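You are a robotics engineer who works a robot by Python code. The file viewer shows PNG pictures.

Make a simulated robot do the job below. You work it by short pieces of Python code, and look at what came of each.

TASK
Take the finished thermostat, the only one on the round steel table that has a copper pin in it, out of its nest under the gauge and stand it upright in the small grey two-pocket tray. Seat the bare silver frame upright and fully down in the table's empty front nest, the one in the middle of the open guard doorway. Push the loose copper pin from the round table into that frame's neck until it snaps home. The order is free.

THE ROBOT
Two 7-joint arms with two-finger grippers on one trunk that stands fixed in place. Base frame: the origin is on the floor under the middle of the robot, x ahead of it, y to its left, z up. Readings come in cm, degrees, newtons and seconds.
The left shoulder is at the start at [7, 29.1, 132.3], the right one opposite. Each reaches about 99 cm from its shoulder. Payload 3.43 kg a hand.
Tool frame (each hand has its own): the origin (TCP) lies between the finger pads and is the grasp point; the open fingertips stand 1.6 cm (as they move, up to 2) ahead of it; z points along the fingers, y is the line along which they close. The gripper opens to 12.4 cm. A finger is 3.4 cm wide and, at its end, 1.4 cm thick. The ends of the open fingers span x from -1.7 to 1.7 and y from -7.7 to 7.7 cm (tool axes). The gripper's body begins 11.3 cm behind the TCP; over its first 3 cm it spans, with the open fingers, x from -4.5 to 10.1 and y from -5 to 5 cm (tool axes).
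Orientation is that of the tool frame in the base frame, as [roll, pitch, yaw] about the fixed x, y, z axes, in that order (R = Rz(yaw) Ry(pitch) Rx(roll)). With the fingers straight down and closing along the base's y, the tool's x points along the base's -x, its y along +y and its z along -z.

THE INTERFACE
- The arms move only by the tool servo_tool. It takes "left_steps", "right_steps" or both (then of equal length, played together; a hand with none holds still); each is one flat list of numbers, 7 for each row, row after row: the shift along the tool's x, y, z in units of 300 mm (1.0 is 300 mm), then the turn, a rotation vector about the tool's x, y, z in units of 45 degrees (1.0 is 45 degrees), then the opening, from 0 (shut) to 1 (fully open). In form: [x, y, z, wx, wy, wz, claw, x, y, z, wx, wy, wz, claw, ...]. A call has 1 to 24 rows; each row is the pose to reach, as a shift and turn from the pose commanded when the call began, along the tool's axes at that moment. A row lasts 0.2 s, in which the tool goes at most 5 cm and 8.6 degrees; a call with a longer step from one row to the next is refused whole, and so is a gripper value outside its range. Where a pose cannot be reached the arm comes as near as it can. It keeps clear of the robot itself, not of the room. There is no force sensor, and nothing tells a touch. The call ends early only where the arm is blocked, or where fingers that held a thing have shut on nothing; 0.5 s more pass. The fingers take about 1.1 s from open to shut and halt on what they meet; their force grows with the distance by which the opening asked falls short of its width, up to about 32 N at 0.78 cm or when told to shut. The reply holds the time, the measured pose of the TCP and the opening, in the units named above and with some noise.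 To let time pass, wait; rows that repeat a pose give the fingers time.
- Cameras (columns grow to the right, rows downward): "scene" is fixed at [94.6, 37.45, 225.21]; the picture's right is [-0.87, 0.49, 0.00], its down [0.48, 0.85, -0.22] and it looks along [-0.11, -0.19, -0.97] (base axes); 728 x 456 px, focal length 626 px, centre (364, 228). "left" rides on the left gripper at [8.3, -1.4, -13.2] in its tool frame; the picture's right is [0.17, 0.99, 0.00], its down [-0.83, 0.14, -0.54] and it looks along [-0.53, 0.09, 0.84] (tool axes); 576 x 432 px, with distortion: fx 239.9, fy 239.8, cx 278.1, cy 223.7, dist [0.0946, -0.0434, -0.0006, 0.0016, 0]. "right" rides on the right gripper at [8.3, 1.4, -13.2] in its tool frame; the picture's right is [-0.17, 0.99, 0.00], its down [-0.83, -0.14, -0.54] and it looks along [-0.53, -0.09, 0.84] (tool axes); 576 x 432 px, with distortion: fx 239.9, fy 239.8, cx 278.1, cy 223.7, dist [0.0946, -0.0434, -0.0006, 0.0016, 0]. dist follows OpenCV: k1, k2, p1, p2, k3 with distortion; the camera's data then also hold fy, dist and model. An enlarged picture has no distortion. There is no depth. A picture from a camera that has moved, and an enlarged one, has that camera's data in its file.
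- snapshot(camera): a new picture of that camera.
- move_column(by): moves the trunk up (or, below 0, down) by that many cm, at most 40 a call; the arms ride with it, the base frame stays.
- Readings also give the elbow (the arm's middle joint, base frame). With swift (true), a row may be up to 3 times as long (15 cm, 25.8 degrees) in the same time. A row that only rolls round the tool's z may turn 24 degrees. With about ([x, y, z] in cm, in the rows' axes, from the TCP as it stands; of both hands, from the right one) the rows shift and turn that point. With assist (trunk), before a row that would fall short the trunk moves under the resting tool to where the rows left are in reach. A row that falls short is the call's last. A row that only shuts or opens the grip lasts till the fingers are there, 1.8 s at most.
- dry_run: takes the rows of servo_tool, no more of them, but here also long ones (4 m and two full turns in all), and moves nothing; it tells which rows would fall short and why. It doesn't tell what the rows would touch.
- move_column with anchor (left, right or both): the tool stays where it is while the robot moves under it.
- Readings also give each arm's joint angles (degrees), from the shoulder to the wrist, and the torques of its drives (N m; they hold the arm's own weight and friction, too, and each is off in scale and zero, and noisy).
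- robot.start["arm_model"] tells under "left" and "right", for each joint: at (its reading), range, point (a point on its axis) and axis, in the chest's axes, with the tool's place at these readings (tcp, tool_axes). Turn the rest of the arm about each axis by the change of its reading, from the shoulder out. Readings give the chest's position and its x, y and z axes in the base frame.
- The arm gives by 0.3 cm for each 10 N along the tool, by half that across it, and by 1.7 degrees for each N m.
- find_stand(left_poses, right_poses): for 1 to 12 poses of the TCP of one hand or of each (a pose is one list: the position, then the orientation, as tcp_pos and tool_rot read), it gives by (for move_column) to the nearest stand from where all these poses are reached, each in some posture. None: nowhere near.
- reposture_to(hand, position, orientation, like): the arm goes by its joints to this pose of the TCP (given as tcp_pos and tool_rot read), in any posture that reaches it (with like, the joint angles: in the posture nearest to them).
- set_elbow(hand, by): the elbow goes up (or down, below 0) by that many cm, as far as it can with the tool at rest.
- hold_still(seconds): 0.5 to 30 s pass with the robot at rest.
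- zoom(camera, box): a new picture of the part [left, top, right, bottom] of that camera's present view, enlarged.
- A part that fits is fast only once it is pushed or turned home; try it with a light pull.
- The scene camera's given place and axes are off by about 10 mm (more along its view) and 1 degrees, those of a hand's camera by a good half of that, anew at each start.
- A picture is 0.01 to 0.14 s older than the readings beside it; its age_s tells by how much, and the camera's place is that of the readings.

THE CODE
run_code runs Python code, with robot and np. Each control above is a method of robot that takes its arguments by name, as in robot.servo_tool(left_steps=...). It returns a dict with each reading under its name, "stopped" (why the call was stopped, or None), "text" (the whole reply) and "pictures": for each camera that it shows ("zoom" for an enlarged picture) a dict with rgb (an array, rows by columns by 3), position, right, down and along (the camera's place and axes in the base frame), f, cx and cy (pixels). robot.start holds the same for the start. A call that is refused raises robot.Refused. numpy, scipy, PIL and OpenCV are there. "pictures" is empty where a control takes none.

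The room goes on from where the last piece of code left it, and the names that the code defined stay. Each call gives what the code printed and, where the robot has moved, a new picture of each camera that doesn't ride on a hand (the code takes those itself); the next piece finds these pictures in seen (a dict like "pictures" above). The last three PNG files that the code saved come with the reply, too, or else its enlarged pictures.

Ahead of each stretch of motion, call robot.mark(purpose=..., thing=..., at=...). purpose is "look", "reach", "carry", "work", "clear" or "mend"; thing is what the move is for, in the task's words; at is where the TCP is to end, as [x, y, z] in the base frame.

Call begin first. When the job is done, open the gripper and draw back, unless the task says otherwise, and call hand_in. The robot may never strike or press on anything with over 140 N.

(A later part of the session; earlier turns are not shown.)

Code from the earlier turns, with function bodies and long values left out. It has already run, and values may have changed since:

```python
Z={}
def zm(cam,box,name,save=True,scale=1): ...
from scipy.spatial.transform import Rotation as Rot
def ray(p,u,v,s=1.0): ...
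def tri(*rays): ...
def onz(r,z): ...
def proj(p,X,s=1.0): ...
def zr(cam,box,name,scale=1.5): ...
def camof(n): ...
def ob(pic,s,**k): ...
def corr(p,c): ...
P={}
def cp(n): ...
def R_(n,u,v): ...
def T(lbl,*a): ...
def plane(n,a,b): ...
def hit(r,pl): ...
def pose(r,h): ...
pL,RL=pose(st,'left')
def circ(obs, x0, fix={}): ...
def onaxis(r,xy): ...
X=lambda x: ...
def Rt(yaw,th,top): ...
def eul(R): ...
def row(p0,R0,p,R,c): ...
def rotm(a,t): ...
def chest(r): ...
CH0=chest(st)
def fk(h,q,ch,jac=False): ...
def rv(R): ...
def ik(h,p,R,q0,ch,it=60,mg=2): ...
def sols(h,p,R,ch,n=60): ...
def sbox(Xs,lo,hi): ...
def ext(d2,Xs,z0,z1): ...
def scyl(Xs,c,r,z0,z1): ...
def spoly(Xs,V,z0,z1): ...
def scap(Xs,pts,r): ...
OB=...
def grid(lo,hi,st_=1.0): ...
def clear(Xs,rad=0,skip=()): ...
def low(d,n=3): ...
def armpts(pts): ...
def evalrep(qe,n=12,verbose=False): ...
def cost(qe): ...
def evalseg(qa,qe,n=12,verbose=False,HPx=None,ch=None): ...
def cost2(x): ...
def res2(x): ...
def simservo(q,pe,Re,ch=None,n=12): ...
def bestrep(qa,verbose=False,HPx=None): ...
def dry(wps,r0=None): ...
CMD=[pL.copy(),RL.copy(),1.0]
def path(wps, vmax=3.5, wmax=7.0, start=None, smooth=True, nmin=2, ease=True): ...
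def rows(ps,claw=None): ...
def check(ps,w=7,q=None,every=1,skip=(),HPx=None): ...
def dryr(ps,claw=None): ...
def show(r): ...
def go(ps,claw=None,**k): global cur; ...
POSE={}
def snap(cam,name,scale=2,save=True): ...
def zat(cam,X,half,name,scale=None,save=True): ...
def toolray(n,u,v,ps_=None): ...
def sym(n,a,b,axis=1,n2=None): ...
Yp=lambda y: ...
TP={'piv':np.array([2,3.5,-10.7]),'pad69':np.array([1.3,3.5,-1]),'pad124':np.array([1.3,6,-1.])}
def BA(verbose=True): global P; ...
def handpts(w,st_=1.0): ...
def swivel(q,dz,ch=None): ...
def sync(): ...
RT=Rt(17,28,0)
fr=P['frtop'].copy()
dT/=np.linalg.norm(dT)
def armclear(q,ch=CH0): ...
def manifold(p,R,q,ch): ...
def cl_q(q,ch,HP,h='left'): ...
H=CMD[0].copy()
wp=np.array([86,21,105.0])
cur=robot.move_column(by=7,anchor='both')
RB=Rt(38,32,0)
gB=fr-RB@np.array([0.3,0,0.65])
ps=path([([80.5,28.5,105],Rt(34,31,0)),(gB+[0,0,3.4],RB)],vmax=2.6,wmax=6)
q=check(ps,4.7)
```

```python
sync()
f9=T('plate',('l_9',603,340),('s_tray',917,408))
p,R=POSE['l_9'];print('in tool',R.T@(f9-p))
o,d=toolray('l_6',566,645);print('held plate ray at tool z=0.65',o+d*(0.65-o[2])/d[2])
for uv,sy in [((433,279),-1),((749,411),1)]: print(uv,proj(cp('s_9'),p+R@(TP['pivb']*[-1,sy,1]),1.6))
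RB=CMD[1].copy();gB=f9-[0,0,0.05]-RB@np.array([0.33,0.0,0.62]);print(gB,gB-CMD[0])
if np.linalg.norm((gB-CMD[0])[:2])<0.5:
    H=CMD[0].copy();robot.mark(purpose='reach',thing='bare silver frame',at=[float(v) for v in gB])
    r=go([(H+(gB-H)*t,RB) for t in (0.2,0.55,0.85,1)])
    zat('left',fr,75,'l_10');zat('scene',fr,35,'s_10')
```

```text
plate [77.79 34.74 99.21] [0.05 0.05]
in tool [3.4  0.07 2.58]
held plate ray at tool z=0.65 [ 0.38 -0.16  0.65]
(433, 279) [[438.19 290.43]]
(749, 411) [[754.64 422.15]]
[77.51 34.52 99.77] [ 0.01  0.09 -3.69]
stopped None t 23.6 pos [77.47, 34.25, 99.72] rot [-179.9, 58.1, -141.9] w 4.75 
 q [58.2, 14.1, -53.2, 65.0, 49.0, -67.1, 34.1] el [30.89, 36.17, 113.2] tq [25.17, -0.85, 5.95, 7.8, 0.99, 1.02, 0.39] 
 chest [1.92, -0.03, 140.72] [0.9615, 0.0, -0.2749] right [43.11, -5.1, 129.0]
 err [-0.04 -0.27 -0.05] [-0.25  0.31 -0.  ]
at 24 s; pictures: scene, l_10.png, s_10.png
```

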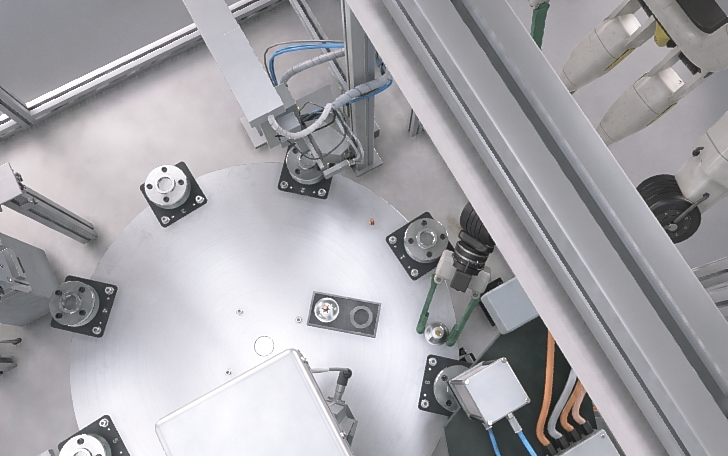

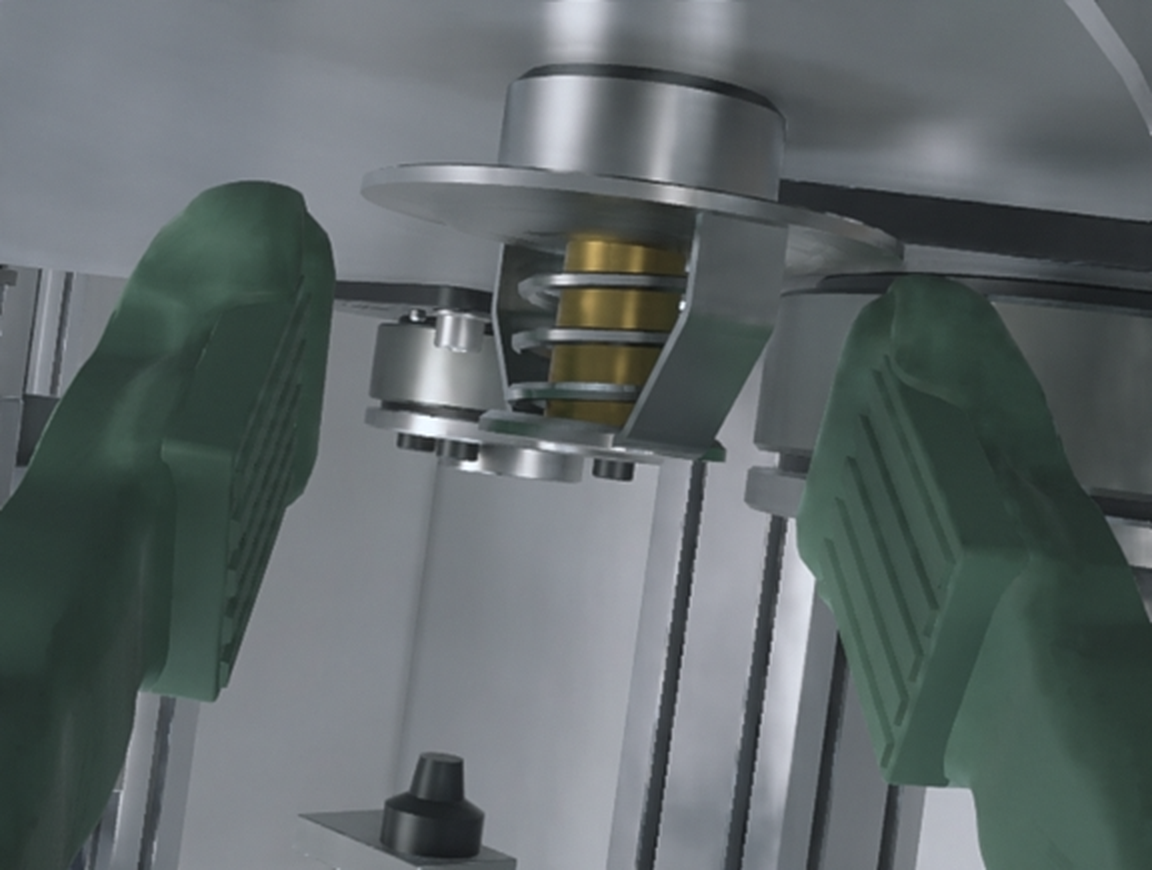

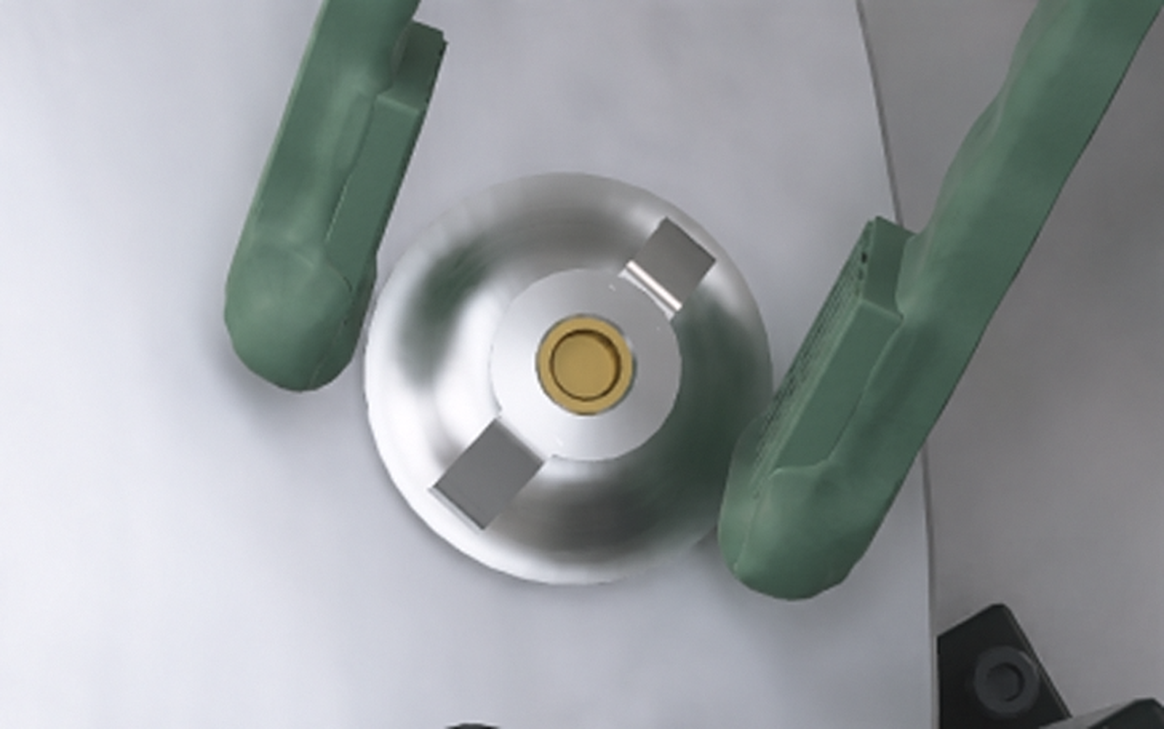

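```python
tg=CMD[0]+0.34*RB[:,1]+[0,0,0.05]
r=go([(tg,RB)]*3,[0.33,0.1,0.1])
zat('left',fr,75,'l_11');zat('scene',fr,35,'s_11')
```

```text
stopped None t 24.8 pos [77.42, 34.69, 99.68] rot [179.9, 58.3, -142.0] w 2.09 
 q [58.0, 14.5, -53.1, 65.5, 49.1, -67.2, 33.9] el [30.75, 36.31, 113.23] tq [25.02, -0.58, 6.21, 7.79, 0.9, 1.03, 0.46] 
 chest [1.92, -0.01, 140.72] [0.9615, 0.0, -0.275] right [43.11, -5.08, 129.0]
 err [ 0.12 -0.1  -0.14] [-0.04  0.22  0.07]
at 25 s; pictures: scene, l_11.png, s_11.png
```

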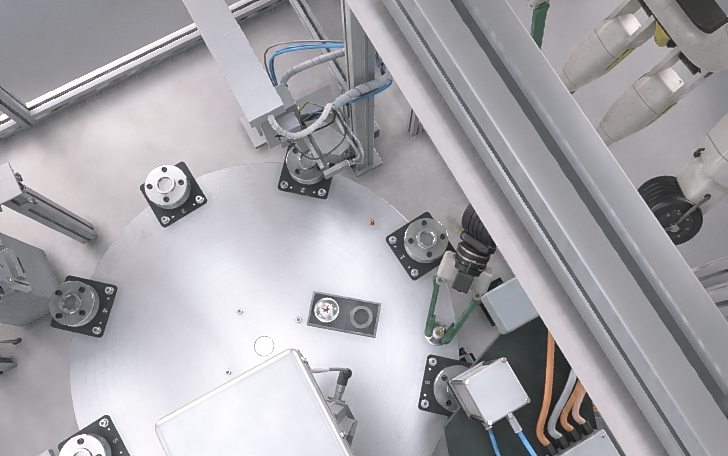

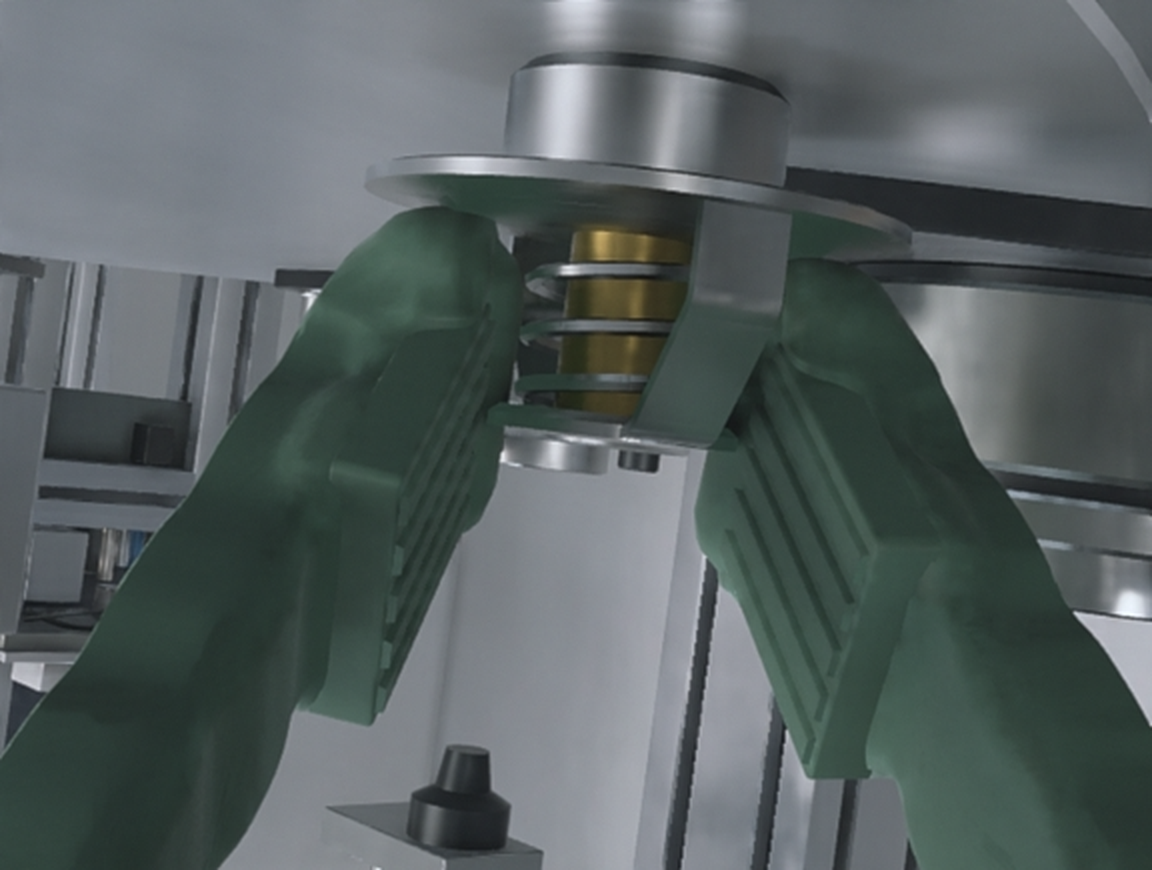

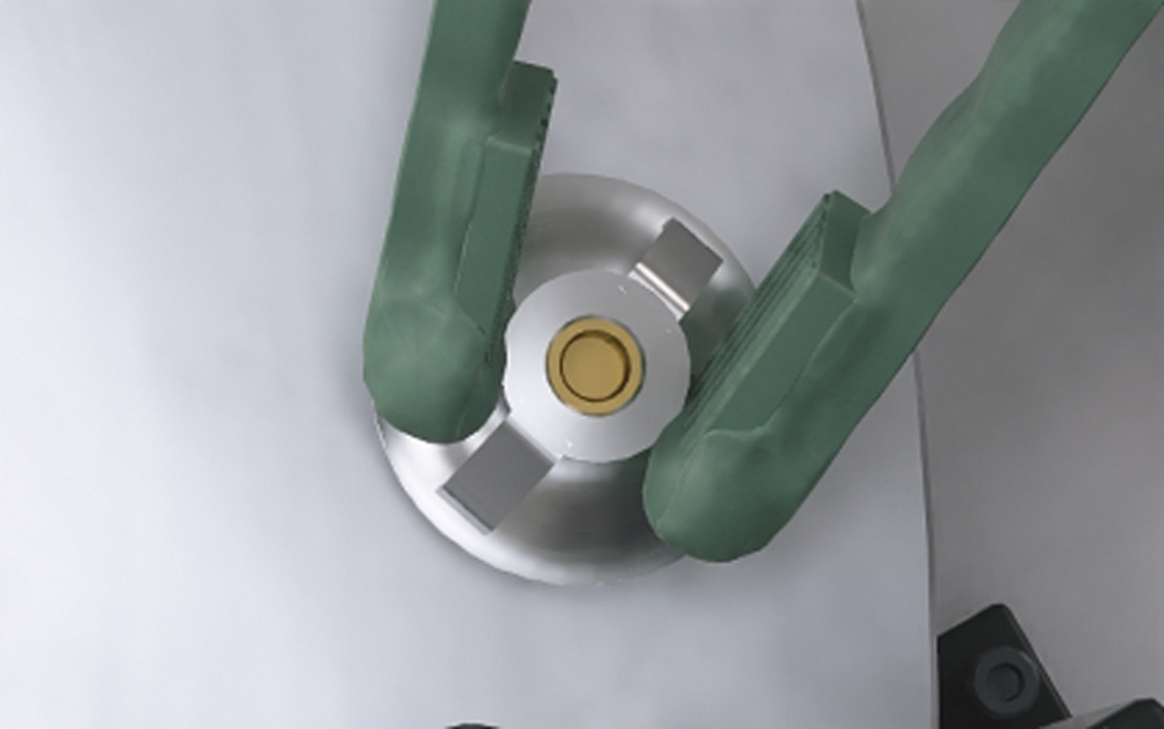

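```python
p,R=pose(cur,'left')
fl=T('flange',('l_11',638,207),('s_11',577,379));pl_=T('plate',('l_11',613,428),('s_11',595,366))
offB=RB.T@(fl-CMD[0]);print(offB)
Rz=lambda a:Rot.from_euler('z',a,degrees=True).as_matrix()
RN=Rz(-34)@RB;n1=P['n1'].copy();gN=n1+[0,0,0.18]-RN@offB;print(gN)
H=CMD[0].copy()
ps=path([(H+[0,-0.2,3.5],RB),([76,30,105.8],Rz(-5)@RB),(gN+[0,0,2.4],RN)],vmax=2.6,wmax=6)
q=check(ps,2.1,skip=('frame',));check([(gN,RN)],2.1,q);print(dryr(ps+[(gN,RN)]))
```

```text
flange [77.67 34.82 97.05] [0.07 0.07]
plate [77.64 34.82 99.07] [0.08 0.08]
[ 2.2  -0.2   1.71]
[ 69.89  17.26 103.69]
0 [ 77.3  34.9 101. ] [ 59.  15. -54.  67.  50. -69.  33.] 0.0 el [ 31.  37. 114.] wr [ 61.  22. 114.] [('n1', 2.2), ('n1p', 2.3), ('table', 2.6)]
1 [ 77.3  34.6 103.3] [ 61.  16. -55.  70.  52. -72.  31.] 0.0 el [ 32.  37. 115.] wr [ 61.  22. 116.] [('n1', 2.5), ('jbox', 2.9), ('bpost', 3.7)]
2 [ 76.9  32.9 104.8] [ 62.  17. -58.  73.  55. -75.  29.] 0.0 el [ 32.  38. 115.] wr [ 60.  21. 118.] [('jbox', 2.2), ('n1', 3.4), ('bpost', 4.4)]
3 [ 76.3  30.8 105.6] [ 62.  17. -61.  76.  57. -77.  27.] 0.0 el [ 32.  38. 115.] wr [ 59.  19. 118.] [('jbox', 3.0), ('n1', 4.0), ('n1r', 4.8)]
4 [ 75.5  28.6 106.1] [ 62.  17. -62.  79.  58. -78.  26.] 0.0 el [ 32.  38. 115.] wr [ 58.  18. 119.] [('jbox', 3.8), ('n1', 4.8), ('cables', 5.5)]
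5 [ 74.7  26.4 106.4] [ 62.  18. -63.  83.  57. -78.  25.] 0.0 el [ 32.  38. 115.] wr [ 56.  17. 119.] [('jbox', 4.5), ('n1', 5.8), ('cables', 6.2)]
6 [ 73.7  24.3 106.5] [ 60.  19. -63.  87.  55. -77.  24.] 0.0 el [ 31.  39. 114.] wr [ 54.  16. 119.] [('n1', 4.7), ('jbox', 5.1), ('n1r', 5.5)]
7 [ 72.6  22.2 106.5] [ 57.  19. -61.  91.  52. -75.  23.] 0.0 el [ 30.  39. 113.] wr [ 53.  16. 119.] [('n1', 3.7), ('n1r', 4.1), ('jbox', 6.0)]
8 [ 71.5  20.1 106.4] [ 53.  19. -57.  95.  46. -72.  22.] 0.0 el [ 28.  39. 112.] wr [ 51.  16. 119.] [('n1r', 3.0), ('n1', 3.6), ('n1p', 6.7)]
9 [ 70.4  18.2 106.2] [ 49.  18. -52.  99.  39. -70.  21.] 0.0 el [ 26.  39. 110.] wr [ 50.  16. 119.] [('n1r', 2.8), ('n1', 3.4), ('n1p', 6.5)]
10 [ 69.9  17.3 106.1] [ 47.  18. -50. 100.  35. -69.  21.] 0.0 el [ 25.  39. 109.] wr [ 49.  16. 119.] [('n1r', 2.7), ('n1', 3.3), ('n1p', 6.4)]
0 [ 69.9  17.3 103.7] [ 45.  18. -50.  98.  34. -65.  22.] 0.0 el [ 24.  38. 109.] wr [ 49.  16. 116.] [('n1r', 0.3), ('n1', 0.9), ('n1p', 4.0)]
every row is in reach
at 25 s; pictures: scene
```

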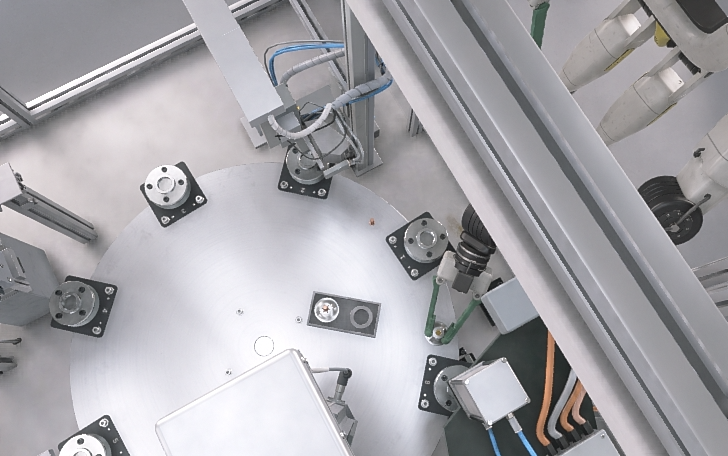

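```python
ps=path([(H+[0,-0.7,3.2],RB),([76,29.5,105.6],Rz(-4)@RB),(gN+[0,0,2.1],RN)],vmax=2.6,wmax=6)
robot.mark(purpose='carry',thing='bare silver frame',at=[float(v) for v in gN])
r=go(ps)
zat('left',n1+[0,0,2],75,'l_12');zat('scene',n1,35,'s_12')
```

```text
stopped None t 27.4 pos [69.88, 17.25, 105.68] rot [180.0, 58.3, -176.0] w 2.09 
 q [47.3, 17.9, -49.9, 100.0, 34.7, -68.7, 21.4] el [25.01, 38.75, 109.06] tq [20.16, -2.29, 7.26, 8.82, 0.61, 1.26, 0.46] 
 chest [1.92, -0.01, 140.71] [0.9614, 0.0, -0.2752] right [43.11, -5.08, 129.02]
 err [-0.01 -0.01 -0.11] [ 0.04  0.2  -0.01]
at 27 s; pictures: scene, l_12.png, s_12.png
```

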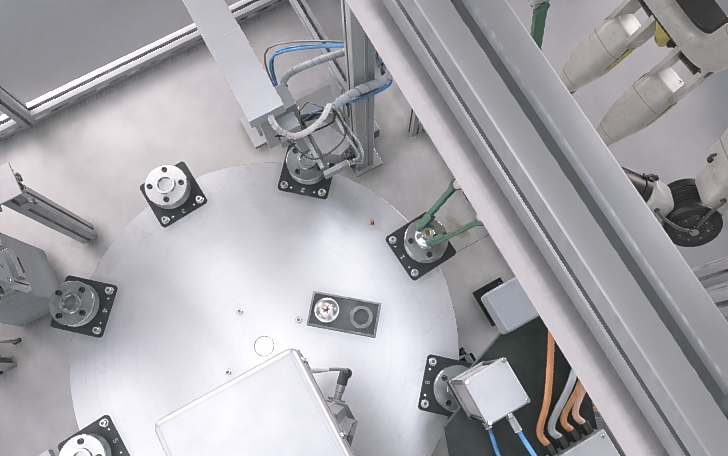

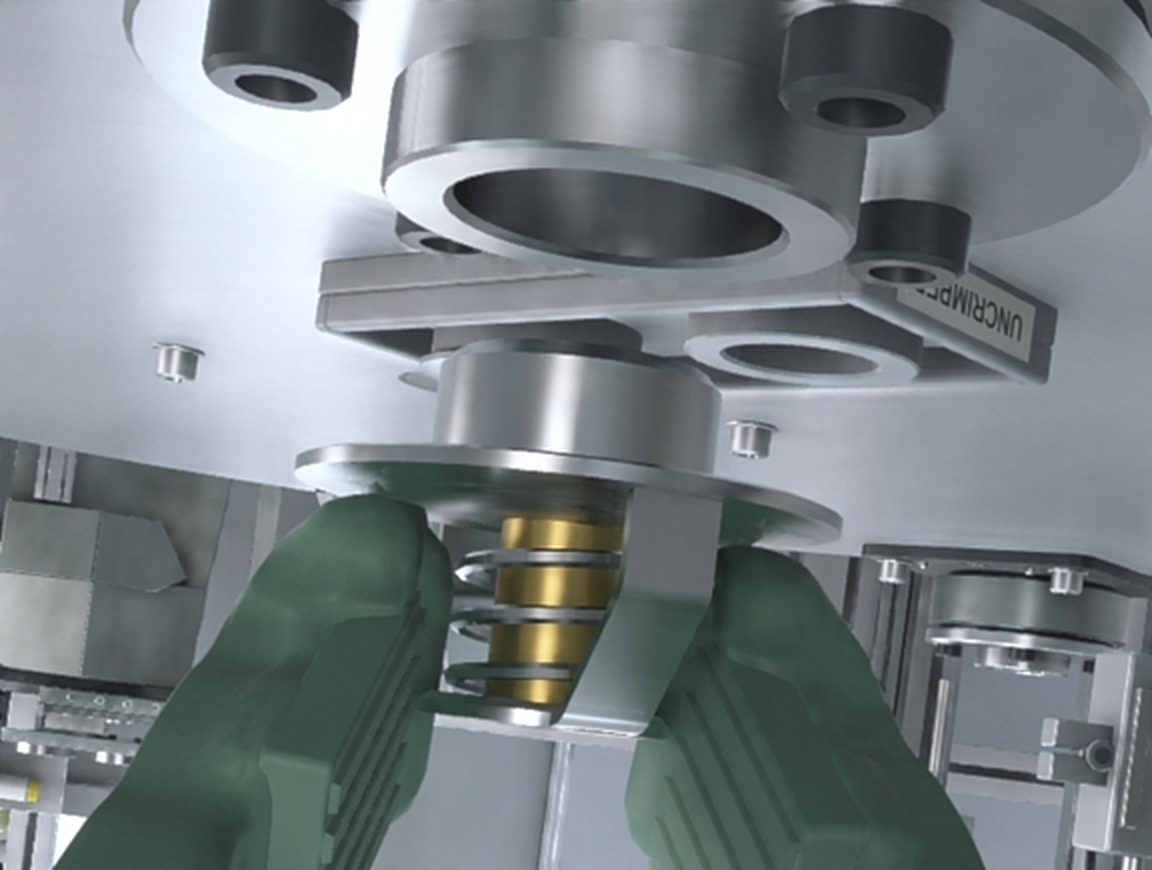

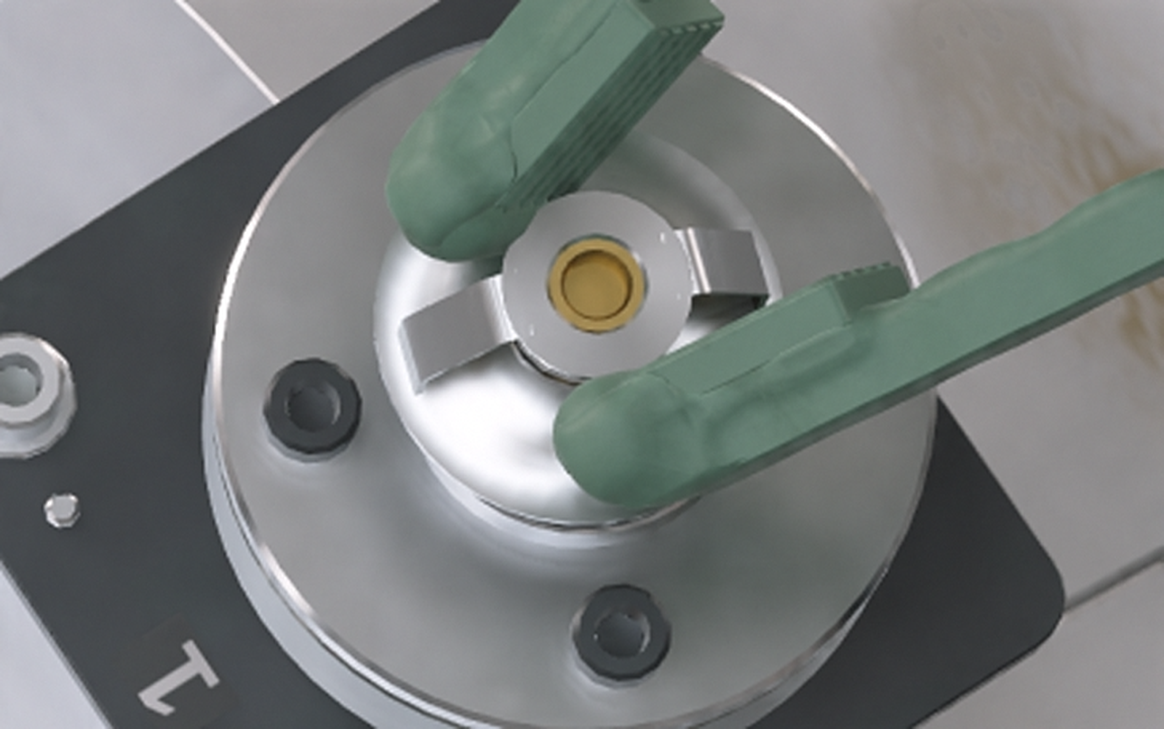

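```python
a=T('flange',('l_12',568,494),('s_12',579,322));b=T('pocket',('l_12',617,217),('s_nest',675,327));c=T('plate',('l_12',543,715),('s_12',597,285));print(b-a,(c-a))
d=b-a+[0,0,0.08]
if np.linalg.norm(d[:2])<0.35:
    H=CMD[0].copy();tg=H+d;robot.mark(purpose='carry',thing='bare silver frame',at=[float(v) for v in tg])
    r=go([(H+d*[min(1,3*t),min(1,3*t),t],RN) for t in (0.2,0.5,0.75,0.9,1)])
    zat('left',n1+[0,0,1],75,'l_13');zat('scene',n1,35,'s_13')
```

```text
flange [ 70.45  17.04 103.28] [0.06 0.06]
pocket [ 70.2   17.11 100.79] [0.06 0.06]
plate [ 70.43  17.07 105.31] [0.05 0.05]
[-0.25  0.07 -2.5 ] [-0.02  0.03  2.03]
stopped None t 28.7 pos [69.62, 17.22, 103.41] rot [-180.0, 58.2, -175.8] w 2.09 
 q [45.4, 17.7, -50.1, 98.3, 34.5, -65.6, 22.2] el [24.19, 38.61, 108.59] tq [19.02, -2.33, 6.17, 8.11, 0.67, 1.15, 0.45] 
 chest [1.93, -0.01, 140.71] [0.9614, 0.0, -0.2752] right [43.12, -5.08, 129.01]
 err [-0.02 -0.11  0.04] [0.03 0.3  0.19]
at 29 s; pictures: scene, l_13.png, s_13.png
```

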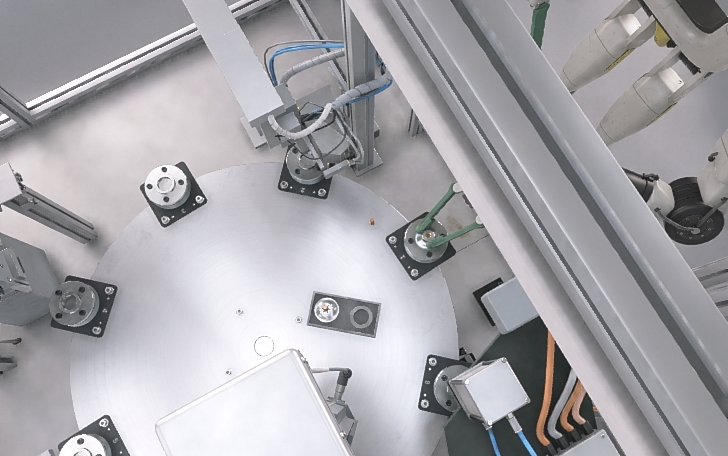

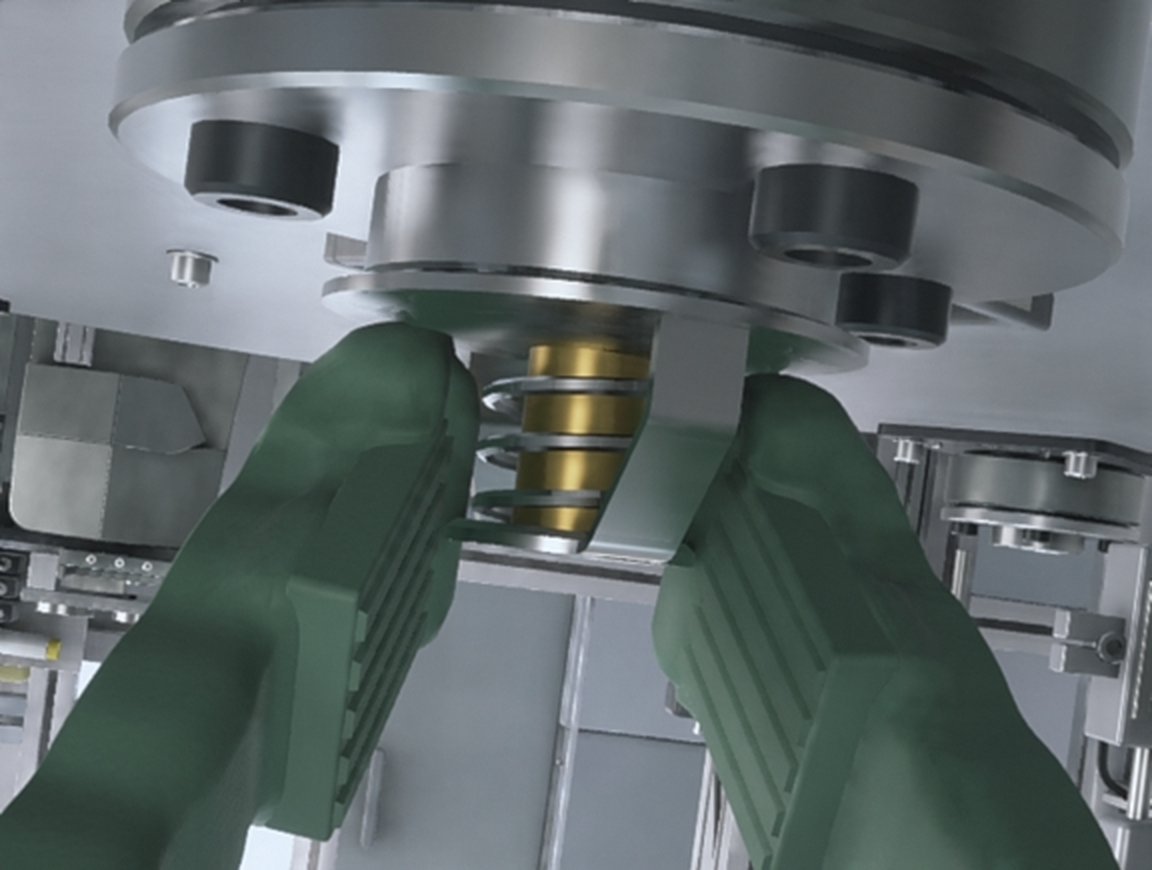

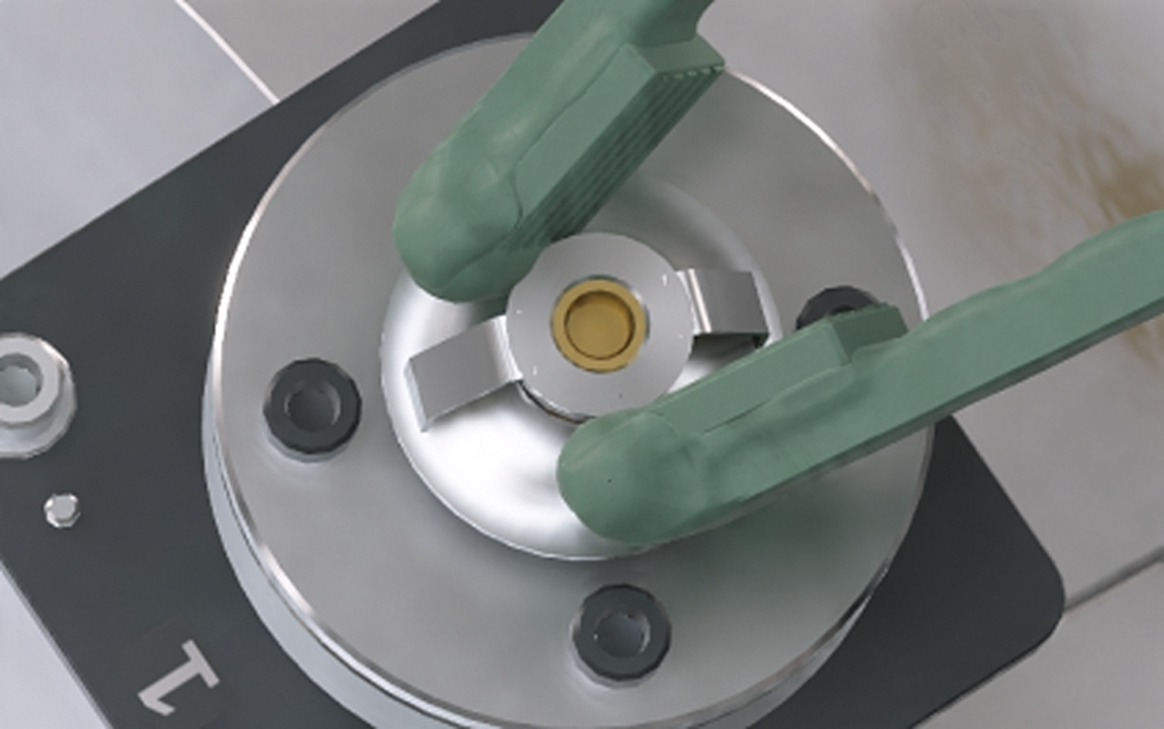

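```python
OB['frame']=(scyl,[70.5,17.55],2.5,96,101.9);OB['neck']=(scyl,[70.5,17.55],1.4,96,103.1)
RP=Rt(15,22,0);pt=P['pintop'].copy();PT=np.array([0.2,-0.16,0.8]);gP=pt-RP@PT;print(gP)
H=CMD[0].copy()
ps=path([(H+[0,0,2.6],RN),([73,13,106],Rt(9,27,0)),(gP+[-0.4,0.3,3],RP),(gP,RP)],vmax=2.4,wmax=6)
q=check(ps,3.7);print(dryr(ps))
```

```text
[77.33  7.82 99.65]
0 [ 69.5  17.4 104.5] [ 46.  18. -50. 100.  34. -67.  22.] 0.0 el [ 24.  39. 109.] wr [ 49.  16. 117.] [('neck', 0.0), ('frame', 0.3), ('n1r', 1.2)]
1 [ 70.   16.8 106.5] [ 49.  18. -52. 100.  38. -69.  21.] 0.0 el [ 26.  39. 110.] wr [ 49.  15. 119.] [('neck', 1.2), ('frame', 2.3), ('n1r', 3.2)]
2 [ 71.5  15.  106.6] [ 53.  16. -59.  94.  45. -68.  21.] 0.0 el [ 28.  37. 111.] wr [ 50.  12. 118.] [('neck', 1.3), ('frame', 2.3), ('n1r', 3.2)]
3 [ 72.9  13.1 106. ] [ 56.  12. -63.  88.  50. -66.  22.] 0.0 el [ 30.  35. 112.] wr [ 51.  10. 117.] [('neck', 1.4), ('frame', 2.0), ('n1r', 2.9)]
4 [ 74.3  11.3 105.4] [ 58.   8. -66.  80.  53. -64.  23.] 0.0 el [ 31.  32. 113.] wr [ 53.   7. 116.] [('neck', 2.0), ('frame', 2.4), ('n1', 2.8)]
5 [ 75.7   9.6 104.6] [ 60.   4. -68.  72.  55. -61.  25.] 0.0 el [ 31.  29. 113.] wr [ 54.   5. 114.] [('n1', 3.0), ('frame', 3.0), ('pin', 3.1)]
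6 [ 76.8   8.3 103.1] [ 60.  -1. -69.  63.  54. -57.  29.] 0.0 el [ 31.  26. 113.] wr [ 55.   2. 112.] [('pin', 1.7), ('n1', 2.8), ('n1p', 3.5)]
7 [ 77.2   7.9 100.8] [ 59.  -3. -68.  58.  52. -53.  33.] 0.0 el [ 31.  24. 113.] wr [ 55.   2. 110.] [('pin', 1.1), ('n1p', 1.4), ('n1', 1.9)]
8 [77.3  7.8 99.6] [ 59.  -3. -68.  56.  51. -52.  34.] 0.0 el [ 31.  24. 113.] wr [ 55.   2. 109.] [('n1p', 0.6), ('pin', 1.2), ('table', 1.4)]
every row is in reach
at 29 s; pictures: scene
```

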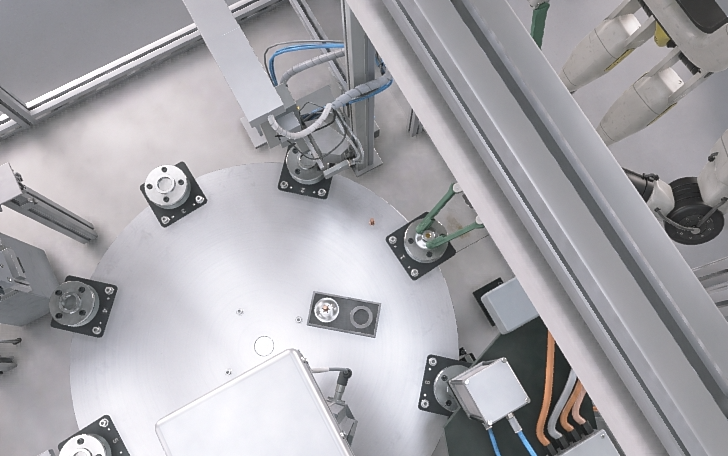

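```python
robot.mark(purpose='clear',thing='bare silver frame',at=[float(v) for v in H])
r=go([(H,RN)],0.31)
zat('scene',n1,35,'s_14',save=False)
robot.mark(purpose='reach',thing='loose copper pin',at=[float(v) for v in gP])
ps=path([(H+[0,0,2.5],RN),([73,13,105.9],Rt(9,27,0)),(gP+[-0.4,0.3,3],RP),(gP,RP)],vmax=2.2,wmax=6)
r=go(ps,[0.31]*4+[0.22]*(len(ps)-4))
zat('left',pt-[0,0,1],60,'l_15');zat('scene',pt,30,'s_15');zat('right',pt,30,'r_15')
```

```text
stopped None t 29.5 pos [69.59, 17.21, 103.36] rot [-180.0, 58.4, -175.9] w 3.85 
 q [45.4, 17.8, -50.2, 98.2, 34.6, -65.4, 22.2] el [24.26, 38.61, 108.63] tq [18.45, -1.8, 6.46, 8.63, 0.53, 0.86, 0.48] 
 chest [1.92, -0.02, 140.71] [0.9614, 0.0, -0.2752] right [43.1, -5.09, 128.99]
 err [-0.05 -0.12 -0.01] [0.05 0.1  0.09]
stopped None t 32.0 pos [77.42, 7.43, 99.6] rot [-179.9, 67.9, -164.9] w 2.71 
 q [58.7, -3.7, -67.3, 55.4, 50.8, -51.3, 33.6] el [30.7, 23.55, 112.93] tq [24.16, -7.46, 5.21, 8.07, 1.09, 1.2, 0.47] 
 chest [1.91, -0.02, 140.75] [0.9616, 0.0, -0.2744] right [43.11, -5.09, 129.02]
 err [ 0.09 -0.39 -0.05] [-0.06  0.09  0.01]
at 32 s; pictures: scene, l_15.png, s_15.png, r_15.png
```

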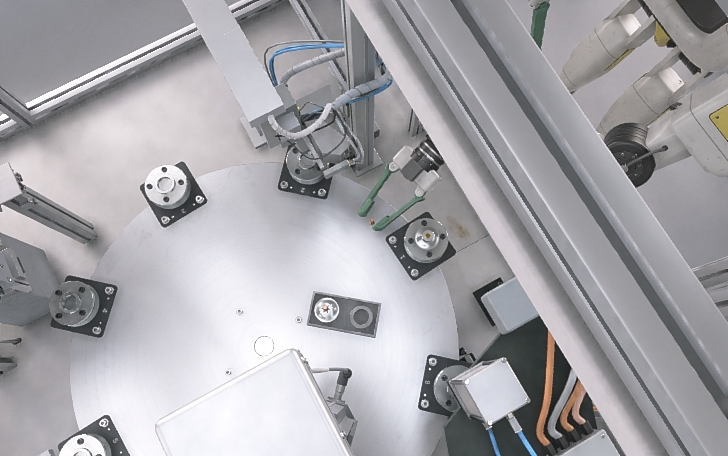

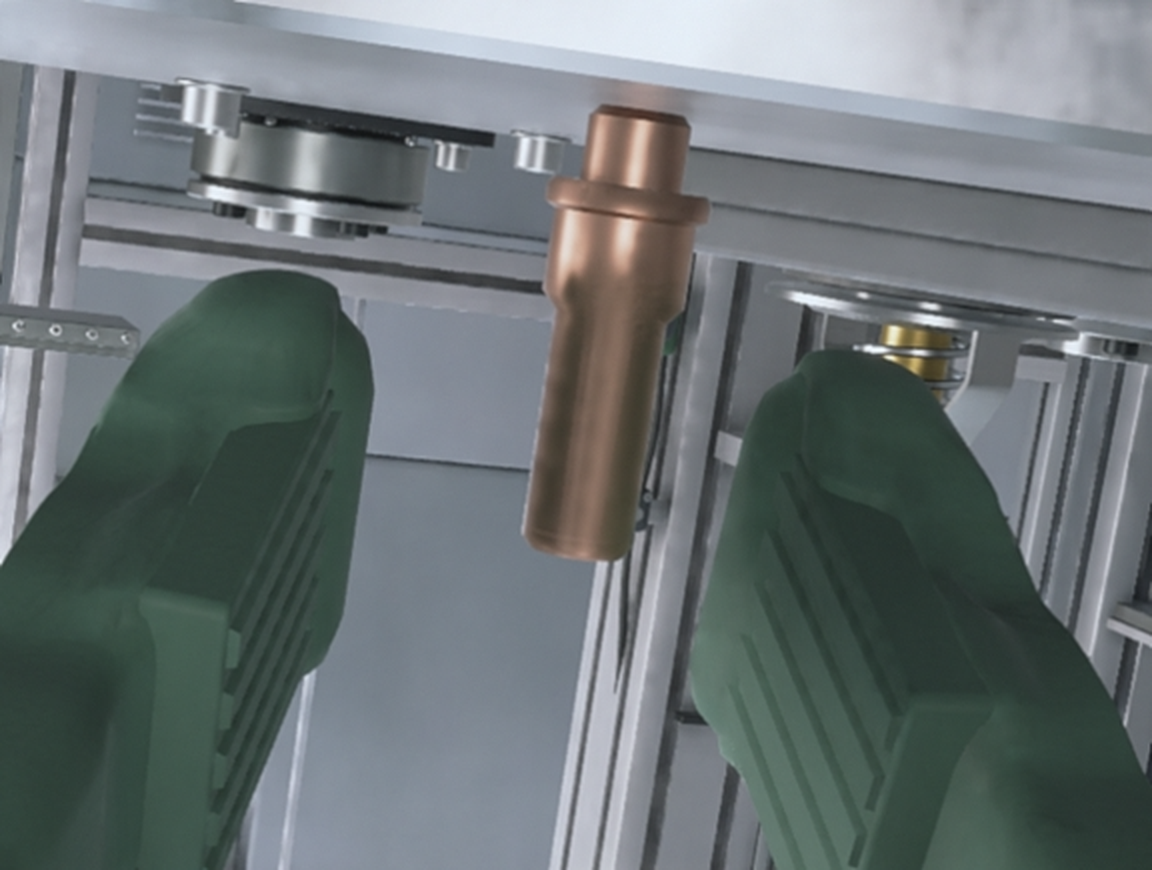

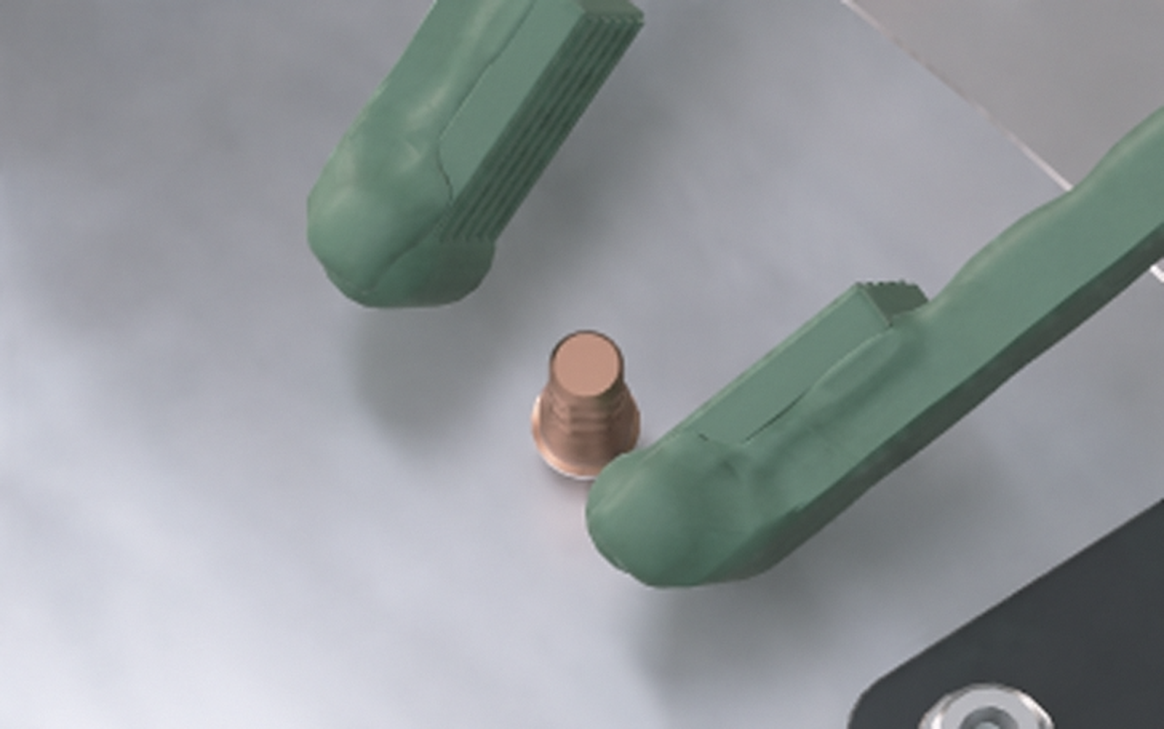

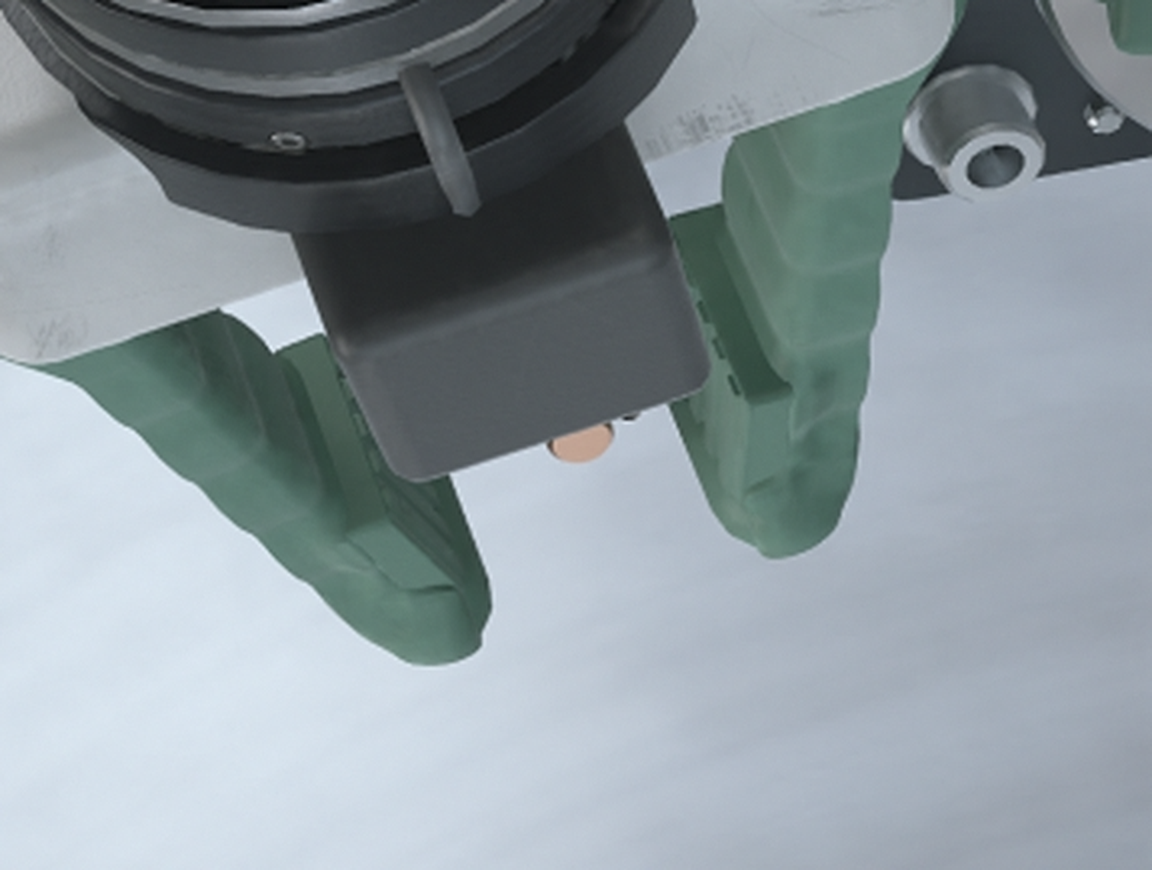

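```python
p,R=POSE['l_15']
a=T('pin top',('l_15',575,552),('s_15',587,364));print('top in tool',R.T@(a-p))
for nm,uv in [('bottom',(640,111)),('collar lo',(630,187)),('collar hi',(627,212)),('shoulder',(614,300))]:
    x=onaxis(R_('l_15',*uv),a);print(nm,x,R.T@(x-p))
print('right finger lip (scene)',[hit(toolray('s_15',*uv),Yp(-1.5)) for uv in [(497,240),(492,268),(470,295),(420,306),(378,300),(440,243)]])
print('rib ends via left+scene',R.T@(T('rib',('l_15',333,392),('s_15',495,240))-p))
print('pad rear corner',R.T@(T('rear',('l_15',226,606),('s_15',641,14))-p))
for A_,B_ in [((373,400),(745,452)),((355,560),(712,612))]:
    u=hit(toolray('l_15',*A_),(np.array([0,0,1.4]),np.array([0,0,1.])));v=hit(toolray('l_15',*B_),(np.array([0,0,1.4]),np.array([0,0,1.])));print(u,v,(u+v)/2)
```

```text
pin top [77.95  7.87 99.02] [0.05 0.05]
top in tool [0.3  0.29 0.79]
bottom [77.93  7.91 95.81] [3.28 0.34 2.  ]
collar lo [77.93  7.92 96.35] [2.78 0.35 1.8 ]
collar hi [77.93  7.93 96.53] [2.62 0.35 1.73]
shoulder [77.92  7.93 97.16] [2.03 0.35 1.49]
right finger lip (scene) [array([ 0.69, -1.5 ,  0.61]), array([ 1.55, -1.5 ,  1.05]), array([ 1.68, -1.5 ,  1.47]), array([ 0.03, -1.5 ,  1.6 ]), array([-1.88, -1.5 ,  1.46]), array([-1.51, -1.5 ,  0.62])]
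rib [78.03  5.94 98.05] [0.05 0.05]
rib ends via left+scene [ 1.36 -1.6   0.77]
rear [75.54  4.77 99.09] [0.09 0.09]
pad rear corner [ 1.42 -2.09 -2.13]
[ 1.   -1.26  1.4 ] [0.99 1.52 1.4 ] [1.   0.13 1.4 ]
[-0.4  -1.23  1.4 ] [-0.45  1.56  1.4 ] [-0.43  0.16  1.4 ]
at 32 s; pictures: none, as the robot has not moved
```

```python
def basis(p): return np.stack([corr(p,np.zeros(6))[k] for k in('right','down','along')],1)
M0=RL.T@basis(Z['l_0']);c0=RL.T@(Z['l_0']['position']-pL)
def picpose(n):
    R=basis(Z[n])@M0.T;return Z[n]['position']-R@c0,R
print(picpose('l_15')[0],cur['left_tcp_pos'],CMD[0])
dP=np.array([np.cos(np.radians(15)),np.sin(np.radians(15)),0])
tg=CMD[0]+0.21*RP[:,1]+0.2*dP+[0,0,-0.08]
r=go([(tg,RP)]*3,[0.19,0.14,0.0])
zat('left',pt-[0,0,1],60,'l_16');zat('scene',pt,30,'s_16');print(picpose('l_16')[0])
```

```text
[77.47  7.55 99.34] [77.42, 7.43, 99.6] [77.33  7.82 99.65]
stopped None t 33.0 pos [77.62, 7.91, 99.56] rot [-179.8, 67.9, -164.9] w 0.76 
 q [58.6, -3.4, -66.9, 55.4, 50.3, -51.0, 33.9] el [31.11, 23.66, 113.25] tq [23.58, -8.36, 4.51, 7.77, 1.13, 1.06, 0.45] 
 chest [1.9, -0.01, 140.74] [0.9616, 0.0, -0.2744] right [43.11, -5.08, 129.0]
 err [ 0.15 -0.17 -0.01] [-0.1   0.08 -0.09]
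[77.55  7.96 99.47]
at 33 s; pictures: scene, l_16.png, s_16.png
```

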